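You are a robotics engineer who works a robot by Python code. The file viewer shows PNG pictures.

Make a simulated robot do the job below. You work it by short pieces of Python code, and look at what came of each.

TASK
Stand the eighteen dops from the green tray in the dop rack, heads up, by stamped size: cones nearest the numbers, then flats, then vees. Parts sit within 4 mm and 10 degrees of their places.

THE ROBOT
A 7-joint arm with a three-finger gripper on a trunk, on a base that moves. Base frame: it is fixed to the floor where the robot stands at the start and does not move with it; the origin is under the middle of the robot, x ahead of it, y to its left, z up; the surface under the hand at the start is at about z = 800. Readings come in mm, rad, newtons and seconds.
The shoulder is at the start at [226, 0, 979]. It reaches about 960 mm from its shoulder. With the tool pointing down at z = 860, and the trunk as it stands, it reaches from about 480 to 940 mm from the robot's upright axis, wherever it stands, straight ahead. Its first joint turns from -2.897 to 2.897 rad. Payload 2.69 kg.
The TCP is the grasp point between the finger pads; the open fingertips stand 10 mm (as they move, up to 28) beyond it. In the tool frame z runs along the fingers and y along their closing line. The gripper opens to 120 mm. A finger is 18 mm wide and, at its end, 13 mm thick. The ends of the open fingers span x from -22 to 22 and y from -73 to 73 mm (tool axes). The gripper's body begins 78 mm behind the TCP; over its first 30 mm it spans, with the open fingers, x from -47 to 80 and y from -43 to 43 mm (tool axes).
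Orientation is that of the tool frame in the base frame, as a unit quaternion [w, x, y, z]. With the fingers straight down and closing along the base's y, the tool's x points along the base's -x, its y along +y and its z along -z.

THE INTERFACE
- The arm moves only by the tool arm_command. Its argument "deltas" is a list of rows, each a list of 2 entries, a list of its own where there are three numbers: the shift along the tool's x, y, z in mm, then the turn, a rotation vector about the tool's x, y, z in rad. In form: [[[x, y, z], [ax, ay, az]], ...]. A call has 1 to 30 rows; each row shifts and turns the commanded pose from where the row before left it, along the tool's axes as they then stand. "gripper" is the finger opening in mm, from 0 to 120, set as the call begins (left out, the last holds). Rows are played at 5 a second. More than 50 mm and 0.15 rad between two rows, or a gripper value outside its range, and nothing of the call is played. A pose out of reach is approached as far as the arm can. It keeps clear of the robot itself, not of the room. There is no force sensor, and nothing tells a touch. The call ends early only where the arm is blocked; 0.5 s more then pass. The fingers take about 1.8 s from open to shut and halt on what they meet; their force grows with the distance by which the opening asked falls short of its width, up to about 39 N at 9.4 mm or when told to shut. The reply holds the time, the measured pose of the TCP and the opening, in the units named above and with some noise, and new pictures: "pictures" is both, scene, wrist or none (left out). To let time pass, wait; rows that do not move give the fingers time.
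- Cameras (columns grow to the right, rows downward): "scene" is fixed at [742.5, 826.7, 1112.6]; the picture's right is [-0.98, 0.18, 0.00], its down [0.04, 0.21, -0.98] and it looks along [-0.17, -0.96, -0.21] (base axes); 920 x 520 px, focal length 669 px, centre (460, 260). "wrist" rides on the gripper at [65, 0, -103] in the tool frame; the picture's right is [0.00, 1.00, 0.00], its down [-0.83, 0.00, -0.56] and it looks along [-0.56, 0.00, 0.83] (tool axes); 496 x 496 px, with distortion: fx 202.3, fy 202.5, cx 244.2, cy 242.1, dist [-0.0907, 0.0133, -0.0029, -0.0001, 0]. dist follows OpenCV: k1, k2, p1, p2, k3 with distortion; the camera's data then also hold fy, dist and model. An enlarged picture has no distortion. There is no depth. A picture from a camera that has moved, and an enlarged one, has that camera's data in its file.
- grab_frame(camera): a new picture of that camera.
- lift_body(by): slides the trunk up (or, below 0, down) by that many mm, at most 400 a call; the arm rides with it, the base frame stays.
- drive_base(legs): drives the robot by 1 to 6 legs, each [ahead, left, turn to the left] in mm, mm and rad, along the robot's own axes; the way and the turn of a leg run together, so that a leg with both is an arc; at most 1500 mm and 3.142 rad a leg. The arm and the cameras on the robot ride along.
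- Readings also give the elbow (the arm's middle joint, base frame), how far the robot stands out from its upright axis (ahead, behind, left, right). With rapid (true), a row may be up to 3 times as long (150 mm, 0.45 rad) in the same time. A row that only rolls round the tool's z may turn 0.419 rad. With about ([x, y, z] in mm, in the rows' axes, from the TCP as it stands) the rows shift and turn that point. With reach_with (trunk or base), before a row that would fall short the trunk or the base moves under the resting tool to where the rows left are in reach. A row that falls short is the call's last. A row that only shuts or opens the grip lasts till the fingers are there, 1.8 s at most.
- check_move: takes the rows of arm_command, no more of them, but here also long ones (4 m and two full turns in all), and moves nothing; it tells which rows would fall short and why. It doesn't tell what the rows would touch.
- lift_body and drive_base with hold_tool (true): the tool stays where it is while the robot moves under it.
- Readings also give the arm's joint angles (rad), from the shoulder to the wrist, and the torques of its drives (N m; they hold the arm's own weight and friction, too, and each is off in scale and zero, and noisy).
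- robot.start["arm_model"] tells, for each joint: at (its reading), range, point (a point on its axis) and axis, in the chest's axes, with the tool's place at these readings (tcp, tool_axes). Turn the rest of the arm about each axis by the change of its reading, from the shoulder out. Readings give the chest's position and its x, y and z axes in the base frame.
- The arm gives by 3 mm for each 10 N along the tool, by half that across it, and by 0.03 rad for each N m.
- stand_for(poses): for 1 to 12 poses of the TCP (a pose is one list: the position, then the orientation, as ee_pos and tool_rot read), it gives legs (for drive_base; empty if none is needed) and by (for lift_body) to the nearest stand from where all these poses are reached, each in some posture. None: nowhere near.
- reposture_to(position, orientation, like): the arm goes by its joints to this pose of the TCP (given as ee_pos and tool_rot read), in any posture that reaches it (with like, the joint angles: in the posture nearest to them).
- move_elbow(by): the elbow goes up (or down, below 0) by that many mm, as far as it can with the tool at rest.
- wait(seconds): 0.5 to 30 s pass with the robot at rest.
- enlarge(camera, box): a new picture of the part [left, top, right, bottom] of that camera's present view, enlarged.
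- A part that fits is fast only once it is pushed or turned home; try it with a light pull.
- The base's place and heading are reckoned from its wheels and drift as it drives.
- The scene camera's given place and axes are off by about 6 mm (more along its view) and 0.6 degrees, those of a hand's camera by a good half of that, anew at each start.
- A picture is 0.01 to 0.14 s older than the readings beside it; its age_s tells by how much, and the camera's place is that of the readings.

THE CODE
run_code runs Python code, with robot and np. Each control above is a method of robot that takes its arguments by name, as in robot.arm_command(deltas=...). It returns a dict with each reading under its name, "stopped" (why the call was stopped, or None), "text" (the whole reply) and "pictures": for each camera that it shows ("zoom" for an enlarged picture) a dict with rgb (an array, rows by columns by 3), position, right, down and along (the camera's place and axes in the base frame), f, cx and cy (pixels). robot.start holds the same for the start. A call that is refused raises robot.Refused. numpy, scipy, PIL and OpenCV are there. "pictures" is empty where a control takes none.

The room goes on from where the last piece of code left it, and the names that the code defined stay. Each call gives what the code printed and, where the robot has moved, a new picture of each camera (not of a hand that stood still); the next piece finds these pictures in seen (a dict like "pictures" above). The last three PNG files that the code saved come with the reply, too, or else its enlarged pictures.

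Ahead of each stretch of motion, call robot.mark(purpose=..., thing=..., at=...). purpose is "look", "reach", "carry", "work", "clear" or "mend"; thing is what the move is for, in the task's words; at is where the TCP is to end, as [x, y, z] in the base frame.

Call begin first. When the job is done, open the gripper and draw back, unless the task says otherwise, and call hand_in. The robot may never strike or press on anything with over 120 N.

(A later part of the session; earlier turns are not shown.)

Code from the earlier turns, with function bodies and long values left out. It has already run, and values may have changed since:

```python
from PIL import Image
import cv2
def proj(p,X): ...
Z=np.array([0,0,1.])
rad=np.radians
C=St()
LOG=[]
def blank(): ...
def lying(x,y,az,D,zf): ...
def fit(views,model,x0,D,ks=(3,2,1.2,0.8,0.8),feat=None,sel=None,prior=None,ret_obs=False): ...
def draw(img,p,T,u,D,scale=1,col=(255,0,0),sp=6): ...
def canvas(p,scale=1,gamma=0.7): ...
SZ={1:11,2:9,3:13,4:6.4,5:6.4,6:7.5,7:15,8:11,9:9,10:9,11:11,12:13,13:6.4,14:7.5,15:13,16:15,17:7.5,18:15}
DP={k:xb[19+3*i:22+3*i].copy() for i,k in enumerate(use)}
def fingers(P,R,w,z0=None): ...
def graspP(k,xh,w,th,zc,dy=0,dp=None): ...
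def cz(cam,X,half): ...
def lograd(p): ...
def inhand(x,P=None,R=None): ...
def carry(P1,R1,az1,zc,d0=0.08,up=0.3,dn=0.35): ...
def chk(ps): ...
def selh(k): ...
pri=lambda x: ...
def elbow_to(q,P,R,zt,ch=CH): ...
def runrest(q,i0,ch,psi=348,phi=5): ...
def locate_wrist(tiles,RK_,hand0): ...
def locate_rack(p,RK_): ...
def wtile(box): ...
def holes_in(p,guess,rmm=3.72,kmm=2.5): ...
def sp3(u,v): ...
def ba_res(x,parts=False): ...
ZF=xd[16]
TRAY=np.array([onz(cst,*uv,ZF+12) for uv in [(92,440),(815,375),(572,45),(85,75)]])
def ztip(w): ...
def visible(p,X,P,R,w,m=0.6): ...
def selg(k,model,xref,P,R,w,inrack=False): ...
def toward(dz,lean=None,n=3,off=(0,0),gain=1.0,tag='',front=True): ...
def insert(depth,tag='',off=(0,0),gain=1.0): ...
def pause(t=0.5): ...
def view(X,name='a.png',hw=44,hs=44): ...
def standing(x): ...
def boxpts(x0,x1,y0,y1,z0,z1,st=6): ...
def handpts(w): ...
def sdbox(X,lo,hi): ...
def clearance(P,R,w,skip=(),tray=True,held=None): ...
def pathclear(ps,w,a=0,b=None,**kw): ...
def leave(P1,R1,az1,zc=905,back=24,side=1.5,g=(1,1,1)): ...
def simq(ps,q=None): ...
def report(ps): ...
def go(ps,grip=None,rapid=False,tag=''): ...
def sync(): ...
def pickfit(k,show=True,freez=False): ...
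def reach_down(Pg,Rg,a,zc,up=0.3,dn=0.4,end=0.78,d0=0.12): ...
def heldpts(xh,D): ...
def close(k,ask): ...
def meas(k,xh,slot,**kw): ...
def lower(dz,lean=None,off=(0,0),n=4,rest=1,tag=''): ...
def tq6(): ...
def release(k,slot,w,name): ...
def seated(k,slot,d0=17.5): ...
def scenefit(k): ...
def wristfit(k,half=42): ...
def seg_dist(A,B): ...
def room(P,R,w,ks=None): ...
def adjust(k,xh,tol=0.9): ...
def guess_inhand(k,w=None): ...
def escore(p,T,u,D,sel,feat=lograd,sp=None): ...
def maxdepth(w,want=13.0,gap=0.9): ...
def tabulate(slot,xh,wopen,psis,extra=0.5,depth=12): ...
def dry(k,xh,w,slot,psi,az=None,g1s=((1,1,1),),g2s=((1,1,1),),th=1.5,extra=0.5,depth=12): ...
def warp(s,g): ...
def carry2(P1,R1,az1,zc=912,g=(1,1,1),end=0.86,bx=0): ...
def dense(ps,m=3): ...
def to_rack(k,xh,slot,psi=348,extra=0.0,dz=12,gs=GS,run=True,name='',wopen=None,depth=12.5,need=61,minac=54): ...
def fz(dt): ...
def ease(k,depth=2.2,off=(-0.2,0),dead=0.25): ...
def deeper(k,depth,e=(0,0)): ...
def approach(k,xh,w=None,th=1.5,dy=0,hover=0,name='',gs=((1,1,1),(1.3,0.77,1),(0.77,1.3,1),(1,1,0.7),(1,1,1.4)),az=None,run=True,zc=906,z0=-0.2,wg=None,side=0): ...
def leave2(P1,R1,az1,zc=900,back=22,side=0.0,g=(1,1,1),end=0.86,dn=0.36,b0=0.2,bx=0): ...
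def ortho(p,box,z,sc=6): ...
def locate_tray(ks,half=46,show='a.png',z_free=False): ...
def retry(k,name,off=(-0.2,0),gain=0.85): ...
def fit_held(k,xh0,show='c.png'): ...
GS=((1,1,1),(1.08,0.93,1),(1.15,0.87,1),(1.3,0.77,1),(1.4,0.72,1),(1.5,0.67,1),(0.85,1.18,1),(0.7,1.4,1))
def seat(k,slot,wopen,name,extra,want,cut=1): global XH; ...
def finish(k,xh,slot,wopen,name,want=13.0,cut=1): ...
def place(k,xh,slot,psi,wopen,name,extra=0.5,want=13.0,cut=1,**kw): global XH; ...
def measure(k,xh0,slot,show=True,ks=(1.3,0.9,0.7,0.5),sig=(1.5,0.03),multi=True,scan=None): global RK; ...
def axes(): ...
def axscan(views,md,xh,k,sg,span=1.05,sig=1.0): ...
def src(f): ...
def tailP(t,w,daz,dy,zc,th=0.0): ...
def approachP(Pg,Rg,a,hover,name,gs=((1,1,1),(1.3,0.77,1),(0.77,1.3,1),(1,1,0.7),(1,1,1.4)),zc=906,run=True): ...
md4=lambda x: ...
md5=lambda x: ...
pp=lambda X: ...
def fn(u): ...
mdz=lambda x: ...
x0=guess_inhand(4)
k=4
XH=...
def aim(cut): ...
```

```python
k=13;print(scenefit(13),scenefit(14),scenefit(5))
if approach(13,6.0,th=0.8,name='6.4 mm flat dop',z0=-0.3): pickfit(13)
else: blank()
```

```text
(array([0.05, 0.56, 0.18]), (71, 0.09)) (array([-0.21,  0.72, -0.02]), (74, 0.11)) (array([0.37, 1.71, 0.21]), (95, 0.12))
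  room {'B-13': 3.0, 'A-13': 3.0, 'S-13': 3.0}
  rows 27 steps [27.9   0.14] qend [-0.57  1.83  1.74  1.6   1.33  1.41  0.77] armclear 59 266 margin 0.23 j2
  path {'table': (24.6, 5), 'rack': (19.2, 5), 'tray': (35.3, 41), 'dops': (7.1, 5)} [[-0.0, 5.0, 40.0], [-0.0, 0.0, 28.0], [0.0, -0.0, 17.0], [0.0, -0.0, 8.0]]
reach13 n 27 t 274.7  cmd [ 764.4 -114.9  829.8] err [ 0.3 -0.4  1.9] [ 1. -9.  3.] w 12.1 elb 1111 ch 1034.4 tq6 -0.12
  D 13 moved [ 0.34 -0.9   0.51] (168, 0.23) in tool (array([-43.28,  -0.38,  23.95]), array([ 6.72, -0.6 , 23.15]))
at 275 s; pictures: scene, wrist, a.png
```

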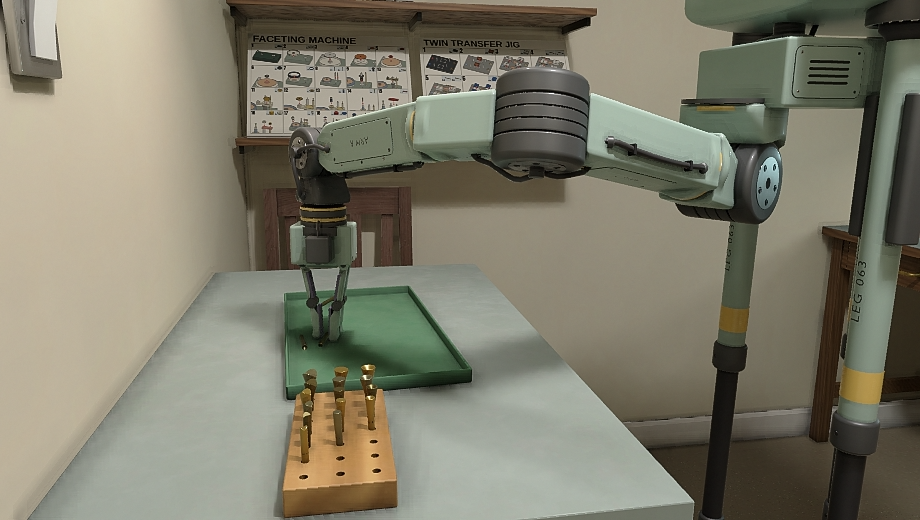

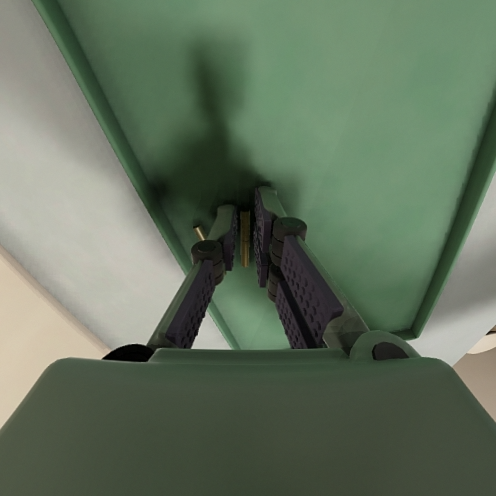

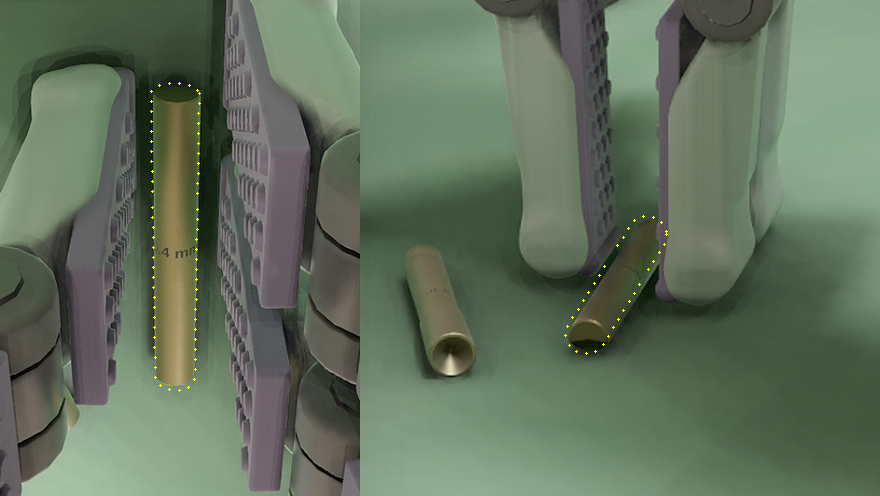

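```python
x0=guess_inhand(13);x0[0]-=0.5;x0[2]=24.3
close(13,2.4);XH=fit_held(13,x0)
if 5.5<C.w<7 and to_rack(k,XH,(1,5),psi=343,extra=2.0,name='6.4 mm flat dop',wopen=13,depth=13,gs=GS,dz=9):
    XH=meas(k,XH,(1,5),show='a.png',sig=(0.7,0.015))
```

```text
close13 n 1 t 275.5  cmd [ 764.4 -114.9  829.8] err [ 0.3 -0.4  1.8] [ 1. -9.  3.] w 6.4 elb 1112 ch 1034.4 tq6 -0.09
  held [-43.777, -0.203, 24.3, 0.002, -0.016] (31, 0.07) 0.49
  g (1, 1, 1) rows 24 step 0.14 armclear 62 q6min 0.35 mg 0.25 [-1.95  0.9   1.53  1.89  1.16  0.53  1.01] path {'table': (33.0, 47), 'rack': (9.0, 47), 'tray': (50.3, 9), 'dops': (4.9, 47)} final {'table': 13.5, 'rack': 8.7, 'dops': 1.8}
carry13 n 24 t 280.7  cmd [726.1 289.1 880. ] err [-0.2 -0.1 -0.7] [ 1.  0. -2.] w 6.4 elb 816 ch 1034.3 tq6 -0.9
  real armclear at depth 61 [-1.94  0.92  1.5   1.91  1.2   0.53  0.93]
  rack [747.11 230.73] 6 0.09 | holes 3 0.1 | xh [-43.907, -0.406, 24.451, 0.006, -0.009] (112, 0.07) score [0.48 0.39]
  tail-hole [0.25 0.08 8.76] lean deg [ 2.3  -0.82]
  vis-cmd [ 0.1   0.01 -0.1 ] [-1.5  0.8 -0.9]
at 281 s; pictures: scene, wrist, c.png, a.png
```

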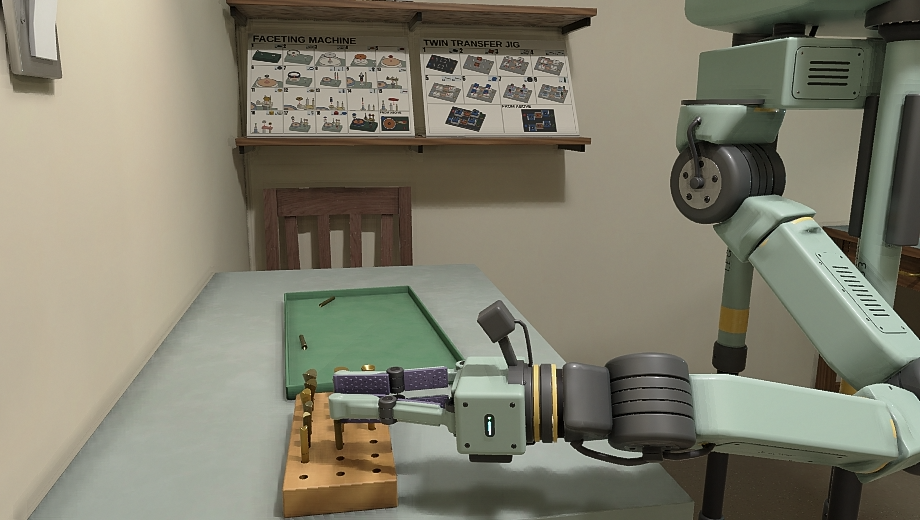

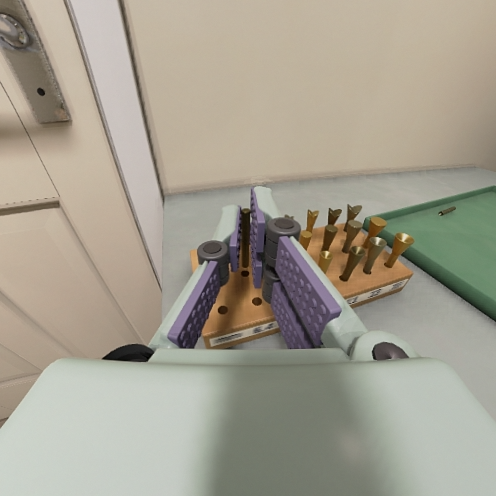

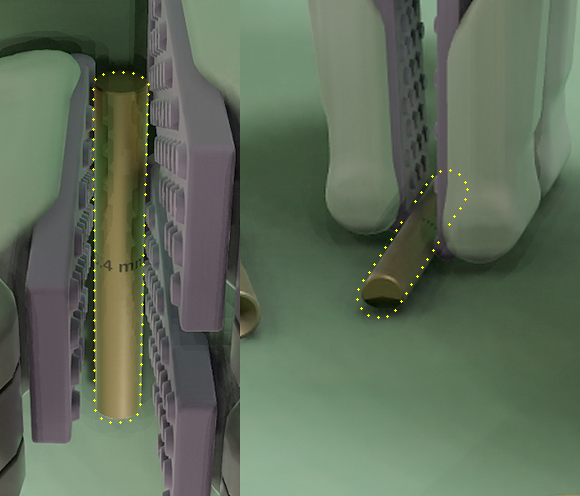

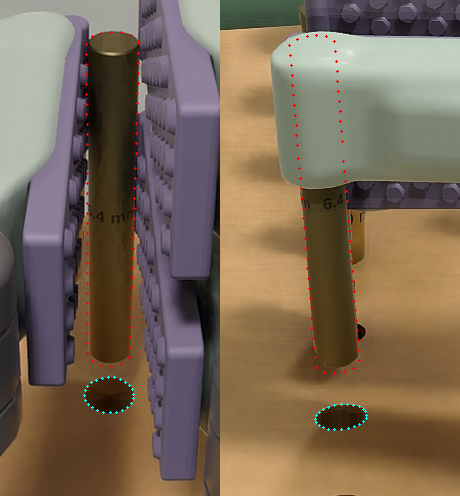

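```python
print(seat(13,(1,5),12.5,'6.4 mm flat dop',2.0,13.5,cut=-0.6))
```

```text
near13 n 5 t 281.7  cmd [726.1 288.9 872.4] err [-0.7  0.8  0.3] [ 2.  3. -3.] w 6.4 elb 815 ch 1034.3 tq6 -1.01
  rack [747.11 230.74] 6 0.1 | holes 3 0.26 | xh [-43.582, -0.387, 24.861, 0.005, -0.029] (120, 0.11) score [0.48 0.39]
  tail-hole [0.49 0.42 1.72] lean deg [ 1.27 -0.5 ]
  vis-cmd [-0.04  0.59  0.15] [-0.4  1.7  0.1]
  depth 13.5 {'table': 13.0, 'rack': 8.0, 'dops': 1.9}
ease13 n 5 t 283.0  cmd [725.9 288.4 868.9] err [ 0.1  0.1 -0.2] [ 2. -0. -0.] w 6.4 elb 811 ch 1034.3 tq6 -0.87
  Fz -0.2 +-0.4
deep13 n 4 t 284.1  cmd [725.5 288.5 857.2] err [-0.4  0.5  0.4] [2. 1. 0.] w 6.4 elb 804 ch 1034.3 tq6 -0.87
  Fz -0.1
open13 n 1 t 284.7  cmd [725.5 288.5 857.2] err [-0.4  0.5  0.3] [ 0. -1.  1.] w 12.0 elb 804 ch 1034.3 tq6 -0.9
  seated [ -1.27   0.25 -18.13] [ 4.99 -1.24] (115, 0.12)
True
at 285 s; pictures: scene, wrist, b.png, a.png
```

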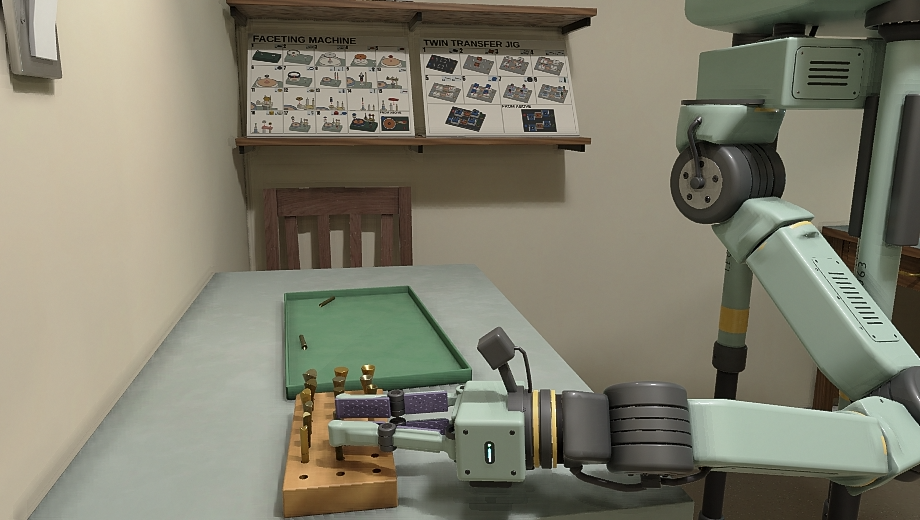

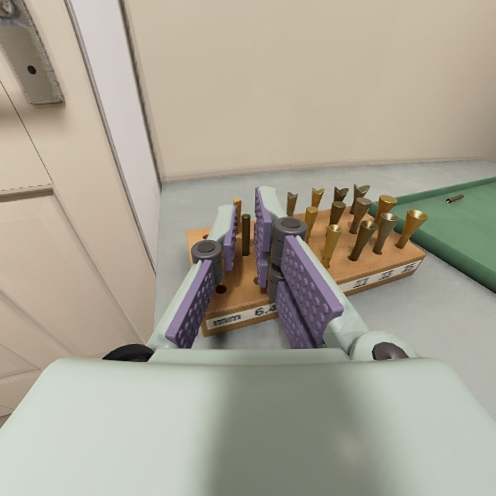

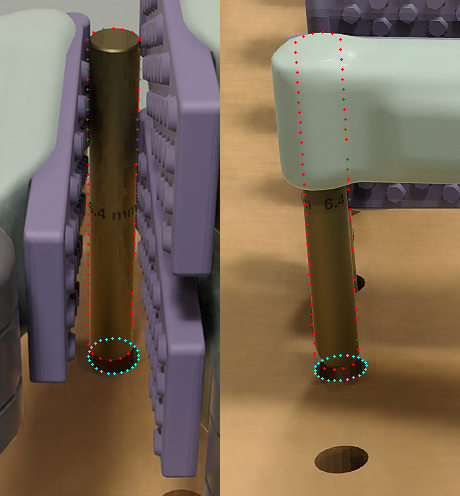

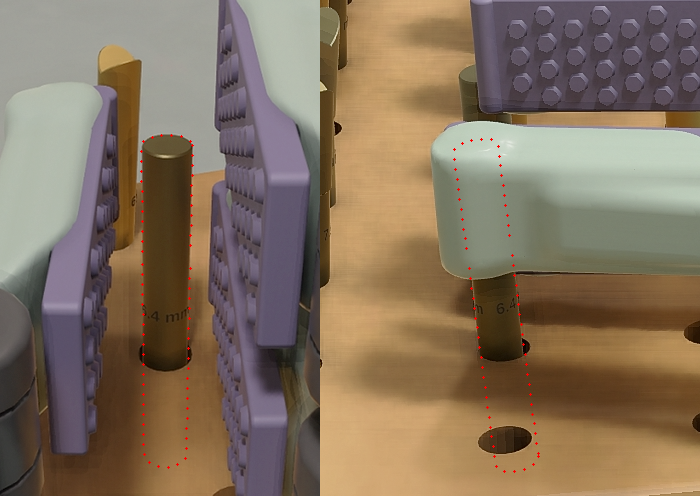

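```python
k=14;print(scenefit(14))
for dy in (0,-0.6,-1.0):
    print(dy,room(*graspP(14,6.5,12.3,rad(0.8),0,dy=dy),12.3))
approach(14,6.5,th=0.8,dy=-0.6,hover=18,name='7.5 mm cone dop',z0=-0.3,run=False)
approach(14,6.5,th=0.8,dy=-0.6,hover=18,name='7.5 mm cone dop',z0=-0.3,run=False,az=98)
blank()
```

```text
(array([-0.21,  0.74, -0.02]), (74, 0.11))
0 {'B-14': 2.4, 'B-wall': 3.4, 'A-14': 2.8, 'A-wall': 1.8, 'S-14': 2.4}
-0.6 {'B-14': 1.8, 'B-wall': 4.0, 'A-14': 2.2, 'A-wall': 2.4, 'S-14': 3.0}
-1.0 {'B-14': 1.4, 'B-wall': 4.4, 'A-14': 1.8, 'A-wall': 2.8, 'S-14': 3.4}
  room {'B-14': 1.9, 'B-wall': 3.9, 'A-14': 2.3, 'A-wall': 2.3, 'S-14': 3.1}
  rows 29 steps [22.03  0.14] qend [-0.61  1.94  1.85  1.51  1.17  1.32 -2.51] armclear 60 284 margin 0.15 j2
  path {'table': (20.5, 5), 'rack': (15.8, 5), 'tray': (45.2, 45), 'dops': (5.8, 5)} [[-5.0, 20.0, 54.0], [-2.0, 9.0, 44.0], [-1.0, 2.0, 34.0], [0.0, 0.0, 26.0]]
not run
  room {'B-14': 1.9, 'B-wall': 3.9, 'A-14': 2.3, 'A-wall': 2.3, 'S-14': 3.1}
   (1, 1, 1) would fall short: row 23, 24, 25, 26, 27, 28, 29, 30 (row 23: joint 7 at its end (1 is at the shoulder); short by 7.0 mm {'table': (19.8, 5), 'rack': (15.0, 5), 'tray': (44.0, 47), 'dops': (5.4, 5)} 0.5012524052502869
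   (1.3, 0.77, 1) would fall short: row 23, 24, 25, 26, 27, 28, 29, 30 (row 23: joint 7 at its end (1 is at the shoulder); short by 16.0 m {'table': (19.8, 5), 'rack': (15.0, 5), 'tray': (45.2, 47), 'dops': (5.4, 5)} 0.5558612139789432
   (0.77, 1.3, 1) would fall short: row 24, 25, 26, 27, 28, 29, 30 (row 24: joint 7 at its end (1 is at the shoulder); short by 16.0 mm an {'table': (19.8, 5), 'rack': (15.0, 5), 'tray': (43.4, 47), 'dops': (5.4, 5)} 0.4341208557354985
   (1, 1, 0.7) would fall short: row 21, 22, 23, 24, 25, 26, 27, 28, 29, 30 (row 21: joint 7 at its end (1 is at the shoulder); short b {'table': (19.8, 5), 'rack': (15.0, 5), 'tray': (43.7, 47), 'dops': (5.4, 5)} 0.5331833824897991
   (1, 1, 1.4) would fall short: row 24, 25, 26, 27, 28, 29, 30 (row 24: joint 7 at its end (1 is at the shoulder); short by 10.0 mm an {'table': (19.8, 5), 'rack': (15.0, 5), 'tray': (44.2, 47), 'dops': (5.4, 5)} 0.42658062690720333
  rows 30 steps [21.27  0.31] qend [-0.63  1.57  1.44  1.51  1.57  1.68  3.7 ] armclear 60 238 margin -0.70 j7
  path {'table': (19.8, 5), 'rack': (15.0, 5), 'tray': (44.2, 47), 'dops': (5.4, 5)} [[-4.0, 18.0, 52.0], [-2.0, 8.0, 42.0], [-0.0, 2.0, 33.0], [0.0, 0.0, 25.0]]
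not run
at 285 s; pictures: scene, wrist, z.png
```

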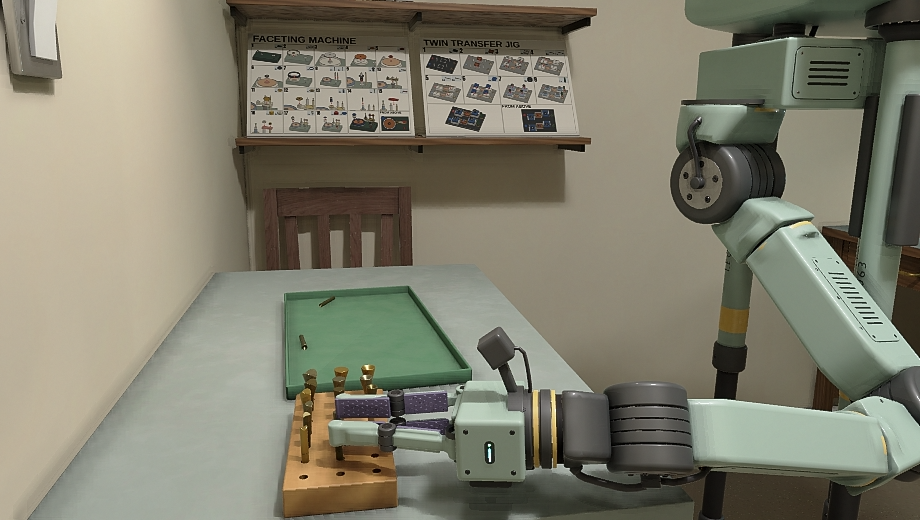

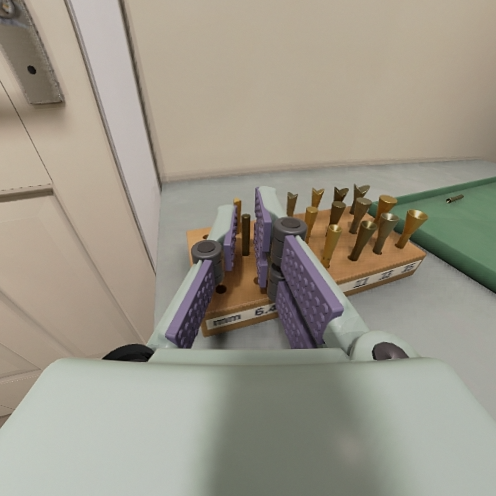

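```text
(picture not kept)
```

```python
if approach(14,6.5,th=0.8,dy=-0.6,hover=18,name='7.5 mm cone dop',z0=-0.3):
    pickfit(14,show=False)
    T,u=lying(*DP[14],SZ[14],ZF);zw=cz('wrist',T+40*u,70)
    im=canvas(zw,gamma=0.6);im=cv2.resize(im,None,fx=1.6,fy=1.6,interpolation=cv2.INTER_CUBIC)
    pp=lambda X:((proj(zw,np.atleast_2d(X))+0.5)*1.6-0.5).round().astype(np.int32)
    for zz,col in ((ZF,(255,0,0)),(816.3,(0,255,255))):
        a,b=TRAY[0].copy(),TRAY[3].copy();a[2]=b[2]=zz
        for q in pp(a+np.linspace(0.1,0.6,50)[:,None]*(b-a)): cv2.circle(im,tuple(q.tolist()),1,col,-1)
    for F in fingers(C.Ph-Z*18,C.Rh,C.w): cv2.polylines(im,[pp(F)],True,(255,0,255),1)
    Image.fromarray(im).save('a.png');print(room(C.Ph-Z*18,C.Rh,C.w))
    zs=cz('scene',T+40*u+Z*10,30);im=canvas(zs,gamma=0.7)
    for F in fingers(C.Ph,C.Rh,C.w): cv2.polylines(im,[proj(zs,F).round().astype(np.int32)],True,(255,255,255),1)
    for F in fingers(C.Ph-Z*18,C.Rh,C.w): cv2.polylines(im,[proj(zs,F).round().astype(np.int32)],True,(255,0,255),1)
    Image.fromarray(im).save('b.png')
else: blank()
```

```text
room {'B-14': 1.9, 'B-wall': 3.9, 'A-14': 2.3, 'A-wall': 2.3, 'S-14': 3.1}
  rows 29 steps [22.03  0.14] qend [-0.61  1.94  1.85  1.51  1.17  1.32 -2.51] armclear 60 284 margin 0.15 j2
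  path {'table': (20.5, 5), 'rack': (15.8, 5), 'tray': (45.2, 45), 'dops': (5.8, 5)} [[-5.0, 20.0, 54.0], [-2.0, 9.0, 44.0], [-1.0, 2.0, 34.0], [0.0, 0.0, 26.0]]
reach14 n 29 t 290.9  cmd [794.  -71.2 847.8] err [1.3 0.6 1.7] [-6. -2. -3.] w 12.0 elb 1131 ch 1028.8 tq6 -0.18
  D 14 moved [ 0.65 -0.29  0.55] (179, 0.14) in tool (array([-43.54,   0.42,  42.06]), array([ 6.44, -0.08, 40.48]))
{'B-14': 2.3, 'B-wall': 3.4, 'A-14': 2.5, 'A-wall': 1.8, 'S-14': 2.2}
at 291 s; pictures: scene, wrist, a.png, b.png
```

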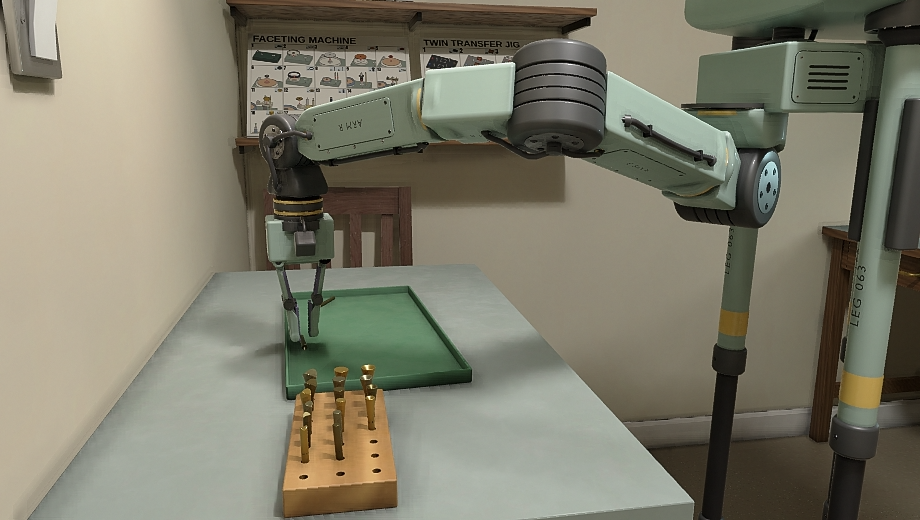

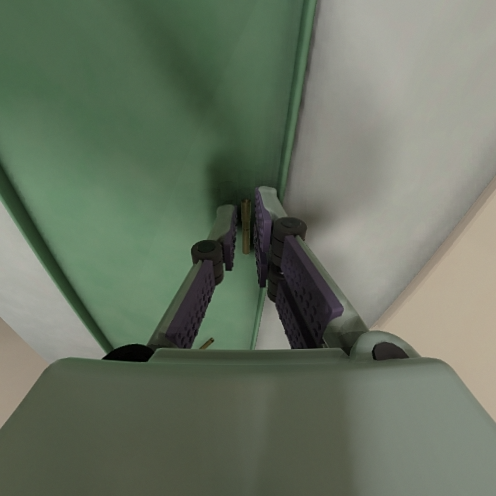

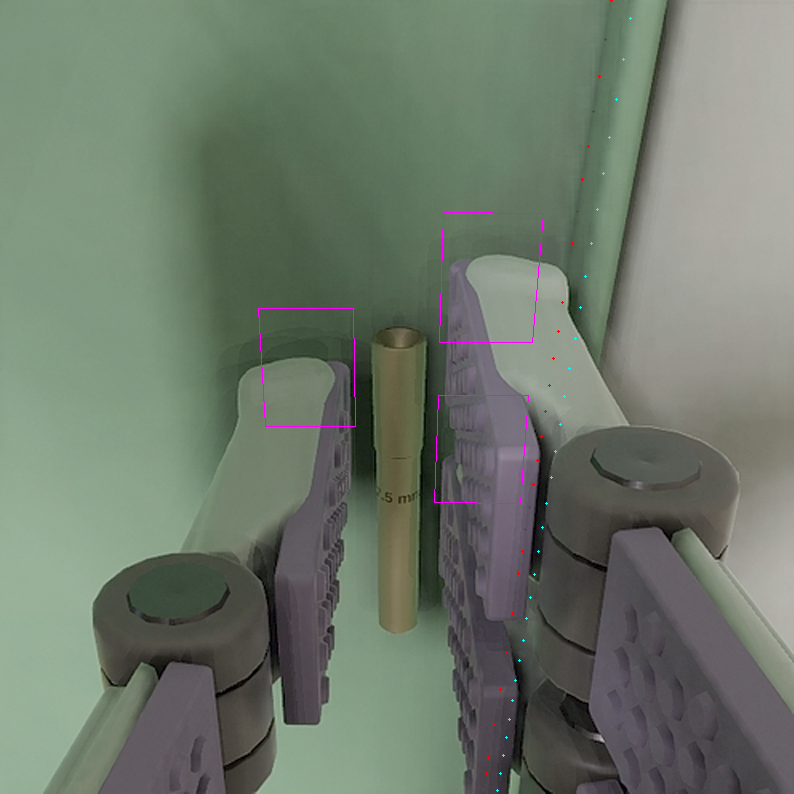

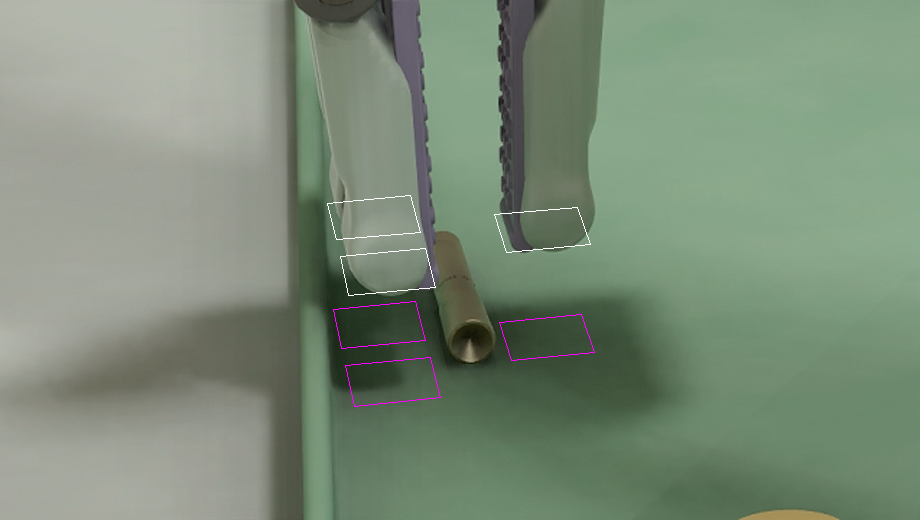

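```python
hx,hy=axes();P0_=C.P.copy();P1=P0_-hy*0.5-Z*17.9
t0=np.array(C.last['joint torques'])
go([(P0_+(P1-P0_)*np.array([min(1,2.5*f)]*2+[f]),C.R) for f in (0.15,0.45,0.8,1.0)],tag='down14');sync()
print(fz(np.array(C.last['joint torques'])-t0));pickfit(14)
```

```text
down14 n 4 t 292.0  cmd [793.5 -71.2 829.9] err [1.4 0.9 1.6] [-6. -2. -3.] w 12.0 elb 1127 ch 1028.8 tq6 -0.2
(-0.5775272860463555, 0.6119204077184406)
  D 14 moved [-0.59  1.06 -0.11] (172, 0.16) in tool (array([-42.96,   0.46,  24.07]), array([ 7.02,  0.08, 22.52]))
at 292 s; pictures: scene, wrist, a.png
```

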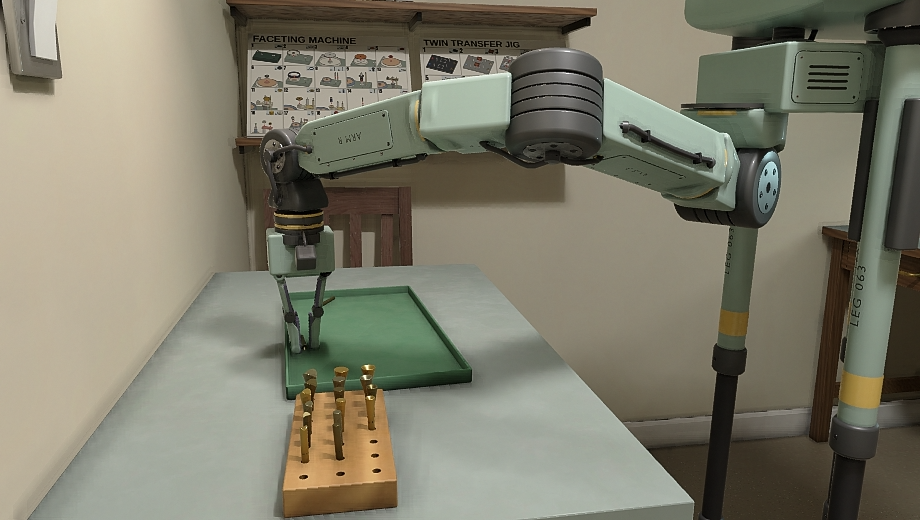

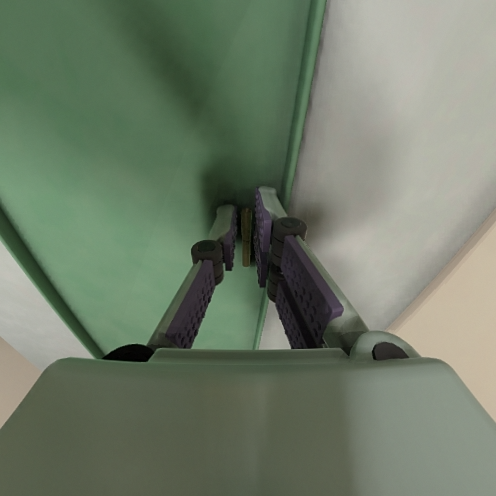

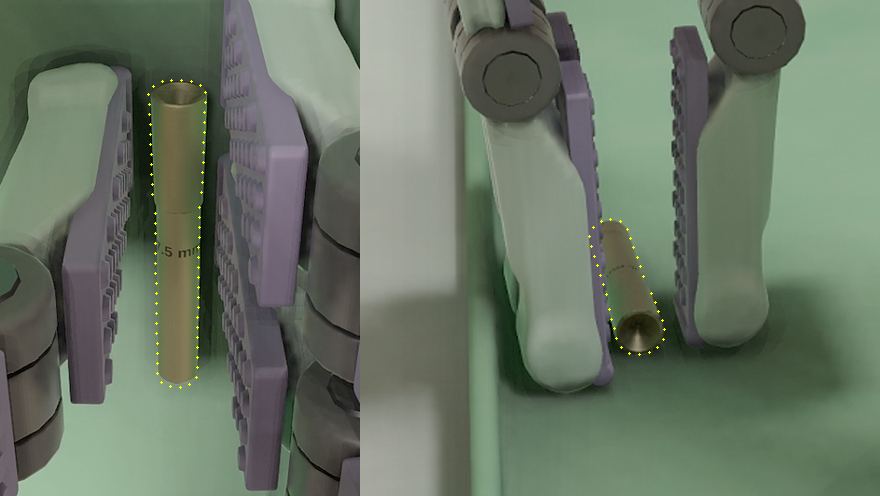

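```python
x0=guess_inhand(14);x0[0]-=0.4;x0[2]=24.5
close(14,3.3);XH=fit_held(14,x0)
if 6.5<C.w<8 and to_rack(k,XH,(0,4),psi=343,extra=1.8,name='7.5 mm cone dop',wopen=12.5,depth=13,gs=GS,dz=9):
    XH=meas(k,XH,(0,4),show='a.png',sig=(0.7,0.015))
```

```text
close14 n 1 t 292.8  cmd [793.5 -71.2 829.9] err [1.5 0.9 1.6] [-6. -2. -3.] w 7.7 elb 1127 ch 1028.8 tq6 -0.13
  held [-43.356, 0.412, 24.5, -0.015, -0.031] (87, 0.22) 0.41
  g (0.85, 1.18, 1) rows 29 step 0.14 armclear 68 q6min 0.36 mg 0.21 [-2.07  0.9   1.61  2.03  1.26  0.51  0.92] path {'table': (33.0, 57), 'rack': (9.0, 57), 'tray': (37.4, 9), 'dops': (3.6, 57)} final {'table': 14.2, 'rack': 8.0, 'dops': 0.9}
carry14 n 29 t 299.2  cmd [696.3 262.9 879.8] err [ 0.8 -0.2  1.3] [-2. -3.  2.] w 7.7 elb 814 ch 1026.8 tq6 -1.0
  real armclear at depth 68 [-2.05  0.93  1.56  2.05  1.29  0.51  0.83]
  rack [747.12 230.73] 5 0.09 | holes 3 0.14 | xh [-43.775, -0.378, 24.941, 0.006, -0.027] (172, 0.08) score [0.4  0.42]
  tail-hole [2.2  0.93 9.39] lean deg [ 1.53 -1.51]
  vis-cmd [1.5  0.41 0.77] [-4.2 -1.4  2.9]
at 299 s; pictures: scene, wrist, c.png, a.png
```

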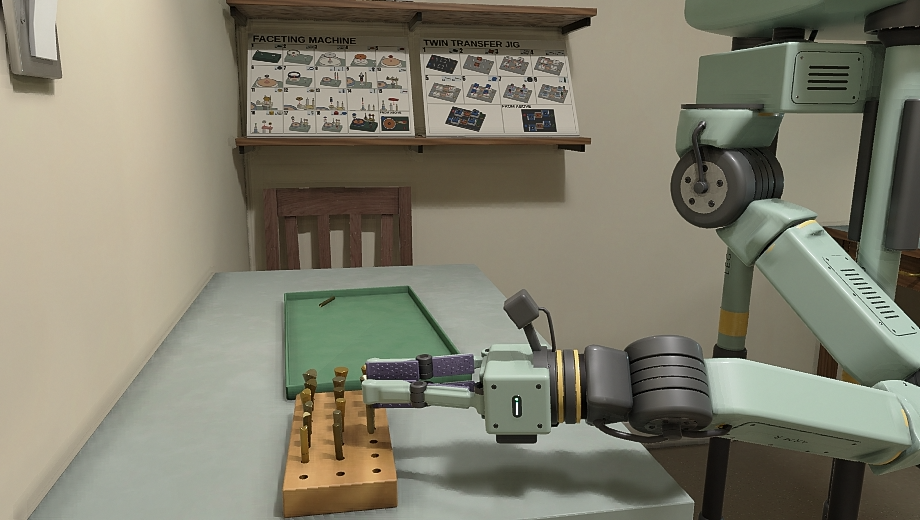

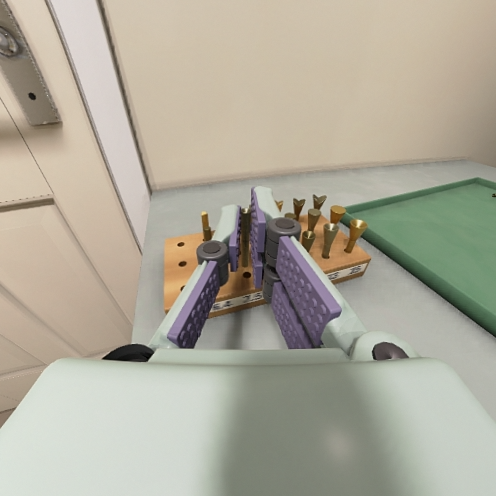

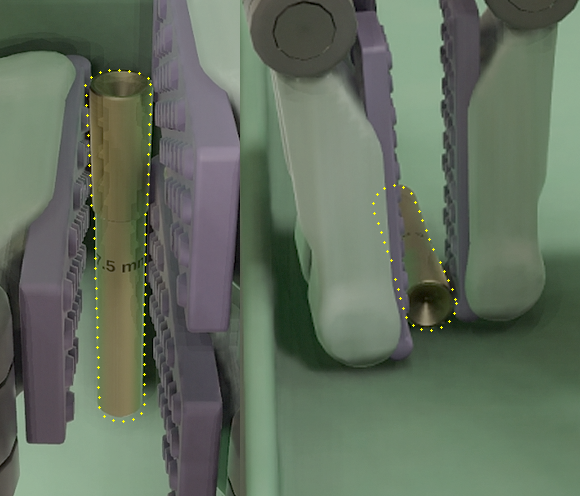

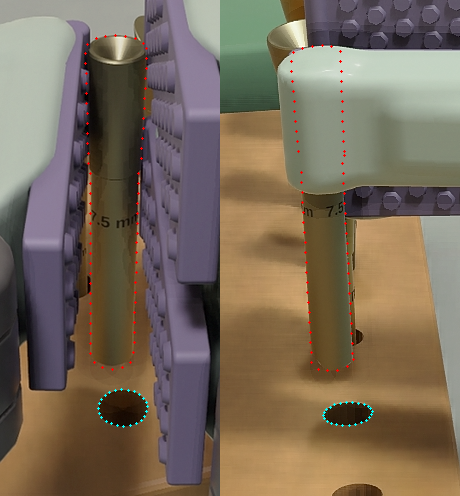

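```python
print(seat(14,(0,4),12.2,'7.5 mm cone dop',1.6,13.5,cut=-0.5+0.15j))
```

```text
near14 n 5 t 300.3  cmd [694.3 261.9 871.6] err [1.2 0.1 0.8] [ 1. -3.  2.] w 7.7 elb 808 ch 1026.8 tq6 -1.02
  rack [747.12 230.73] 5 0.09 | holes 4 0.13 | xh [-44.027, -0.262, 25.419, 0.005, -0.026] (167, 0.1) score [0.39 0.42]
  tail-hole [0.21 0.03 0.66] lean deg [ 1.57 -1.58]
  vis-cmd [1.09 0.72 0.51] [-2.1 -1.8  2.8]
  depth 13.5 {'table': 14.2, 'rack': 8.2, 'dops': 1.3}
ease14 n 3 t 301.2  cmd [694.3 261.9 869.2] err [0.7 0.2 0.3] [ 1. -3.  2.] w 7.7 elb 805 ch 1026.8 tq6 -0.94
  Fz 0.4 +-0.4
deep14 n 4 t 302.5  cmd [694.  262.1 857.5] err [1.1 0.2 0.6] [ 2. -2.  5.] w 7.7 elb 796 ch 1026.8 tq6 -0.88
  Fz 0.4
open14 n 1 t 303.0  cmd [694.  262.1 857.5] err [1.1 0.1 0.4] [-0. -3.  3.] w 12.5 elb 796 ch 1026.8 tq6 -0.97
  seated [ -0.9    0.36 -18.49] [ 4.38 -0.54] (116, 0.07)
True
at 303 s; pictures: scene, wrist, b.png, a.png
```

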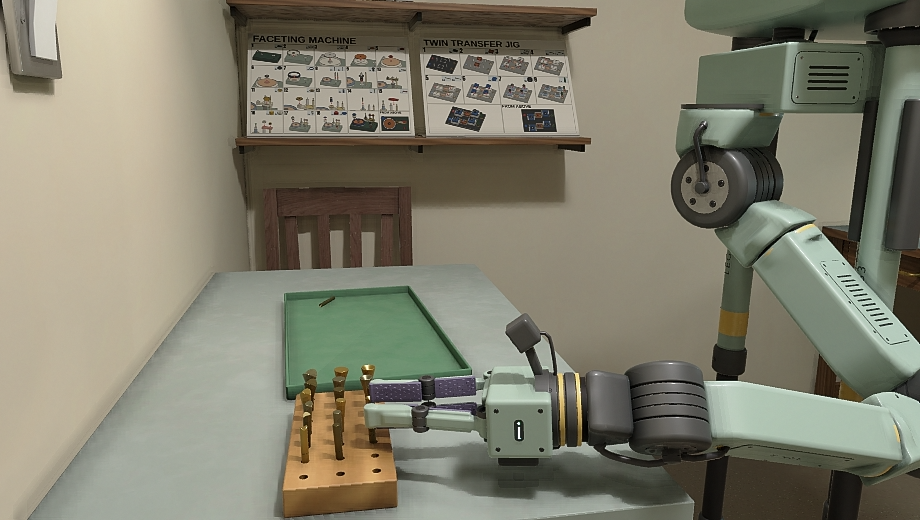

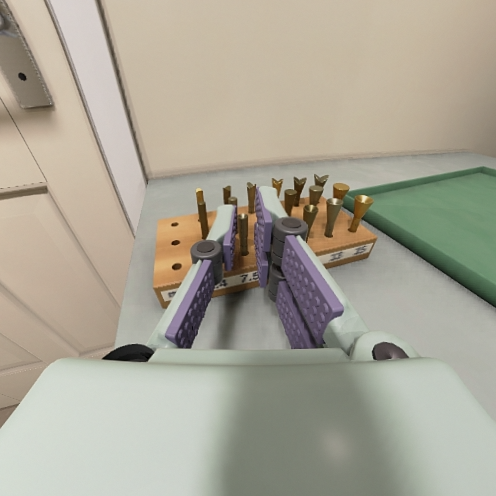

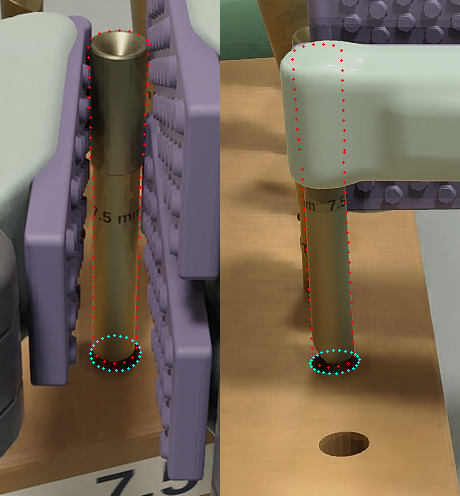

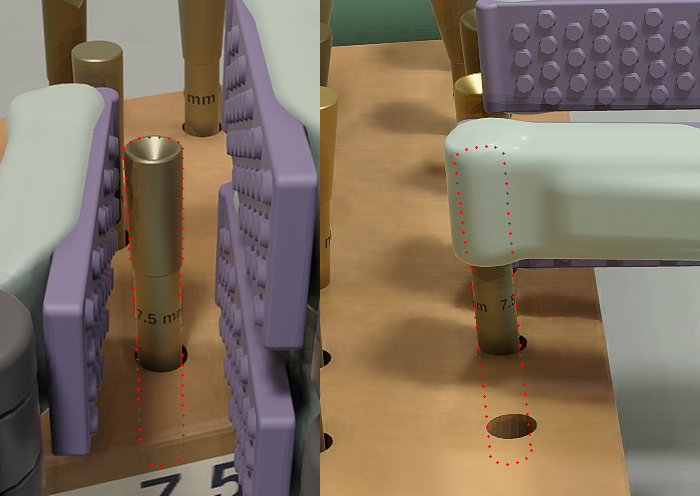

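```python
k=5;d,info=scenefit(5);print(d,info);DP[5]=DP[5]+np.array([d[0],d[1]-0.5,0])
if approach(5,6.2,th=0.8,name='6.4 mm cone dop',z0=-0.2): pickfit(5)
else: blank()
```

```text
[0.37 1.74 0.2 ] (95, 0.1)
  room {'B-5': 2.9, 'A-5': 2.9, 'S-5': 2.9}
  rows 26 steps [38.75  0.14] qend [-0.18  1.56  1.45  1.3   1.61  1.68 -2.25] armclear 68 227 margin 0.17 j4
  path {'table': (24.4, 5), 'rack': (18.3, 5), 'tray': (37.6, 39), 'dops': (8.3, 5)} [[-2.0, 10.0, 42.0], [-0.0, 1.0, 30.0], [0.0, -0.0, 18.0], [0.0, -0.0, 9.0]]
reach5 n 26 t 310.9  cmd [ 774.5 -277.5  829.9] err [2.5 0.9 3.3] [-7. -4.  2.] w 12.5 elb 1072 ch 1027.1 tq6 -0.03
  D 5 moved [-0.07  0.45  0.07] (144, 0.11) in tool (array([-44.22,  -1.54,  24.83]), array([ 5.77, -1.43, 23.93]))
at 311 s; pictures: scene, wrist, a.png
```

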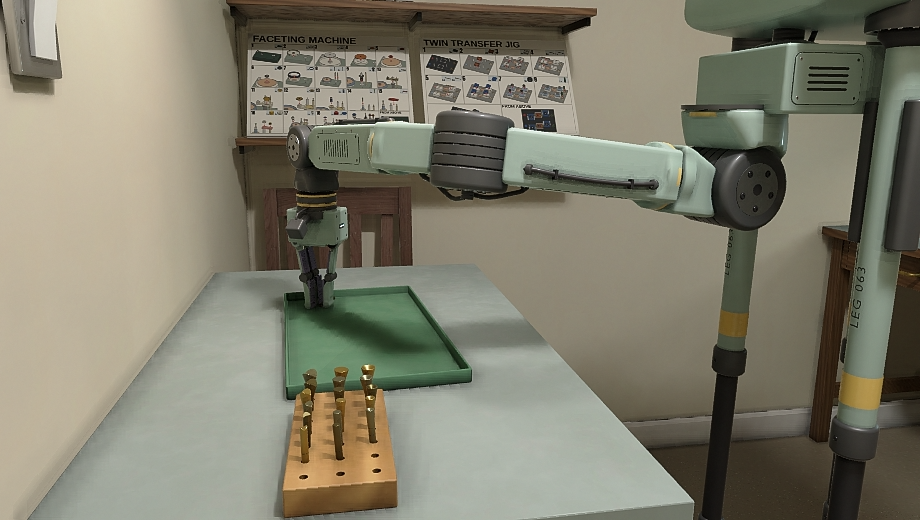

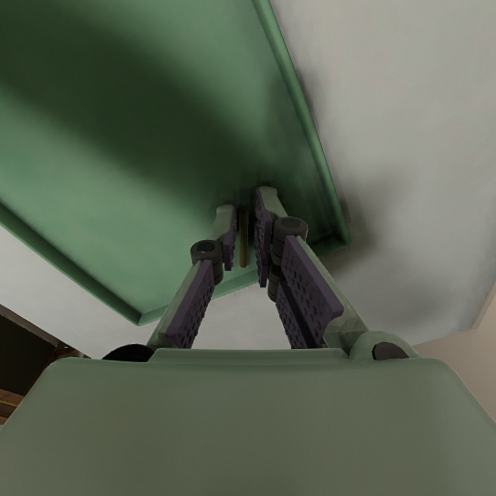

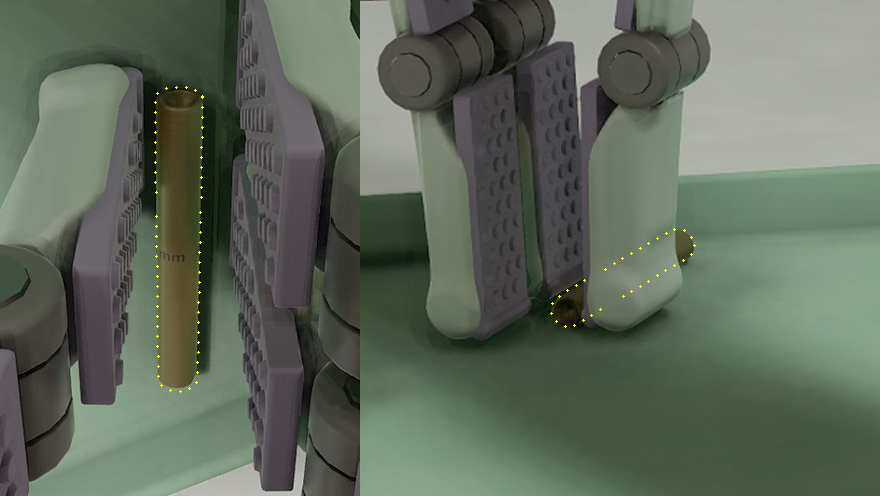

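```python
print(LOG[-1]['Pc']-C.P)
x0=guess_inhand(5);x0[0]-=0.3;x0[2]=24.6
close(5,2.4);XH=fit_held(5,x0)
```

```text
[2.03 0.13 2.67]
close5 n 1 t 311.4  cmd [ 774.5 -277.5  829.9] err [2.3 1.  3.5] [-7. -4.  2.] w 6.0 elb 1072 ch 1027.1 tq6 -0.04
  held [-44.521, -0.2, 24.6, 0.004, -0.018] (27, 0.06) 0.44
at 311 s; pictures: scene, wrist, c.png
```

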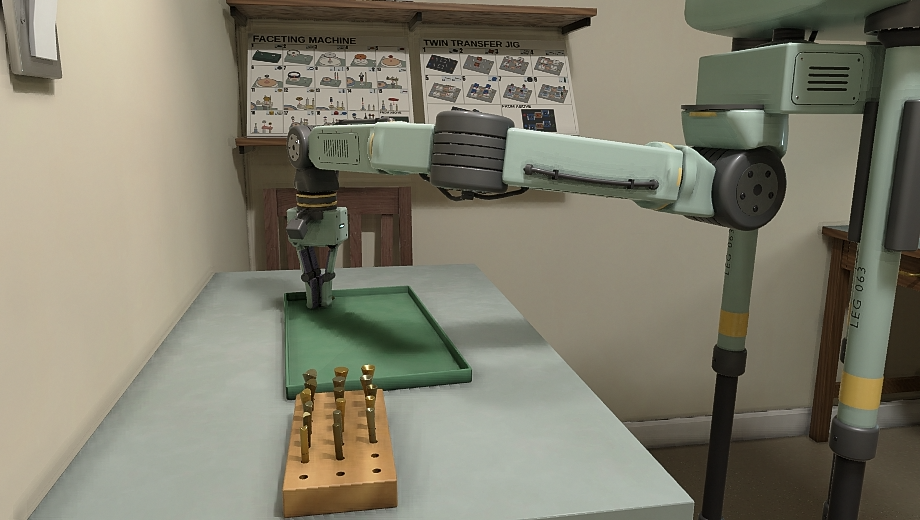

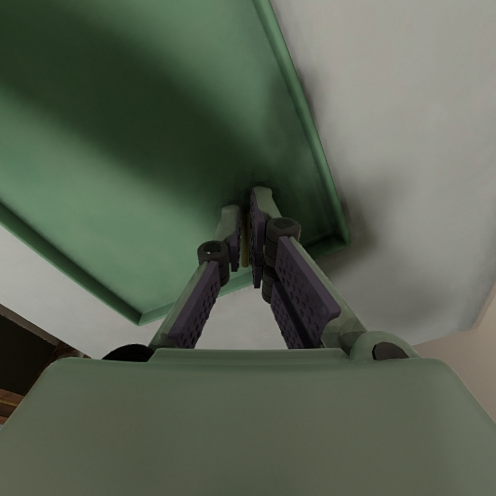

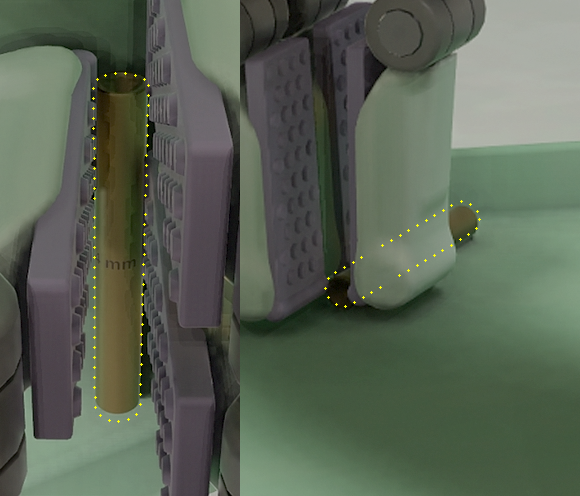

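```python
T,u=inhand(XH);zs=cz('scene',T+45*u+Z*3,13);zw=cz('wrist',T+27*u,40)
im=canvas(zs,gamma=0.55)
for dz,col in ((0,(255,0,0)),(3,(0,255,255))):
    for F in fingers(C.P+np.r_[C.dP[:2],dz],C.Rh,6.35): 
        for q in proj(zs,np.linspace(F[0],F[1],8)).round().astype(np.int32): cv2.circle(im,tuple(q.tolist()),1,col,-1)
Image.fromarray(im).save('a.png')
x=XH.copy()
for kk in ((1.6,1.2),(0.8,0.6)):
    sg=selg(5,inhand,x,C.Ph,C.Rh,C.w);x,info=fit([zw],inhand,x,SZ[5],ks=kk,sel=sg,prior=lambda x:0.25*np.array([(x[4]+0.018)/0.004]))
print(x,info)
im=canvas(zw,gamma=0.55);draw(im,zw,*inhand(x),SZ[5],col=(255,255,0),sp=10);Image.fromarray(cv2.resize(im,None,fx=1.6,fy=1.6)).save('b.png')
for L in LOG:
    if L['tag'].startswith('close'): print(L['tag'],L['P'][2].round(1),(L['Pm']-L['P'])[2].round(1),(L['Pc']-L['P'])[2].round(1),L['w'])
```

```text
[-44.87  -0.21  26.31   0.01  -0.02] (50, 0.04)
close7 831.3 1.0 -0.5 12.4
close16 830.8 0.6 0.2 14.0
close18 830.8 -0.0 2.3 14.1
close15 830.7 0.9 0.7 12.3
close12 830.6 1.6 0.8 12.7
close8 830.1 0.8 0.3 10.8
close1 830.8 1.1 -0.5 10.8
close2 830.6 1.2 0.6 8.7
close10 830.6 1.4 -0.5 8.9
close17 830.5 0.7 -0.6 7.3
close6 830.3 1.1 1.3 7.3
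close3 830.9 1.6 0.4 7.5
close3 831.0 2.2 1.4 12.5
close11 830.6 1.7 1.6 10.5
close9 830.2 2.4 1.0 9.0
close4 829.9 2.1 0.3 6.3
close4 829.5 2.5 0.3 6.3
close13 829.8 1.8 1.7 6.4
close14 829.9 1.6 1.4 7.7
close5 829.9 3.5 2.9 6.0
at 311 s; pictures: a.png, b.png
```

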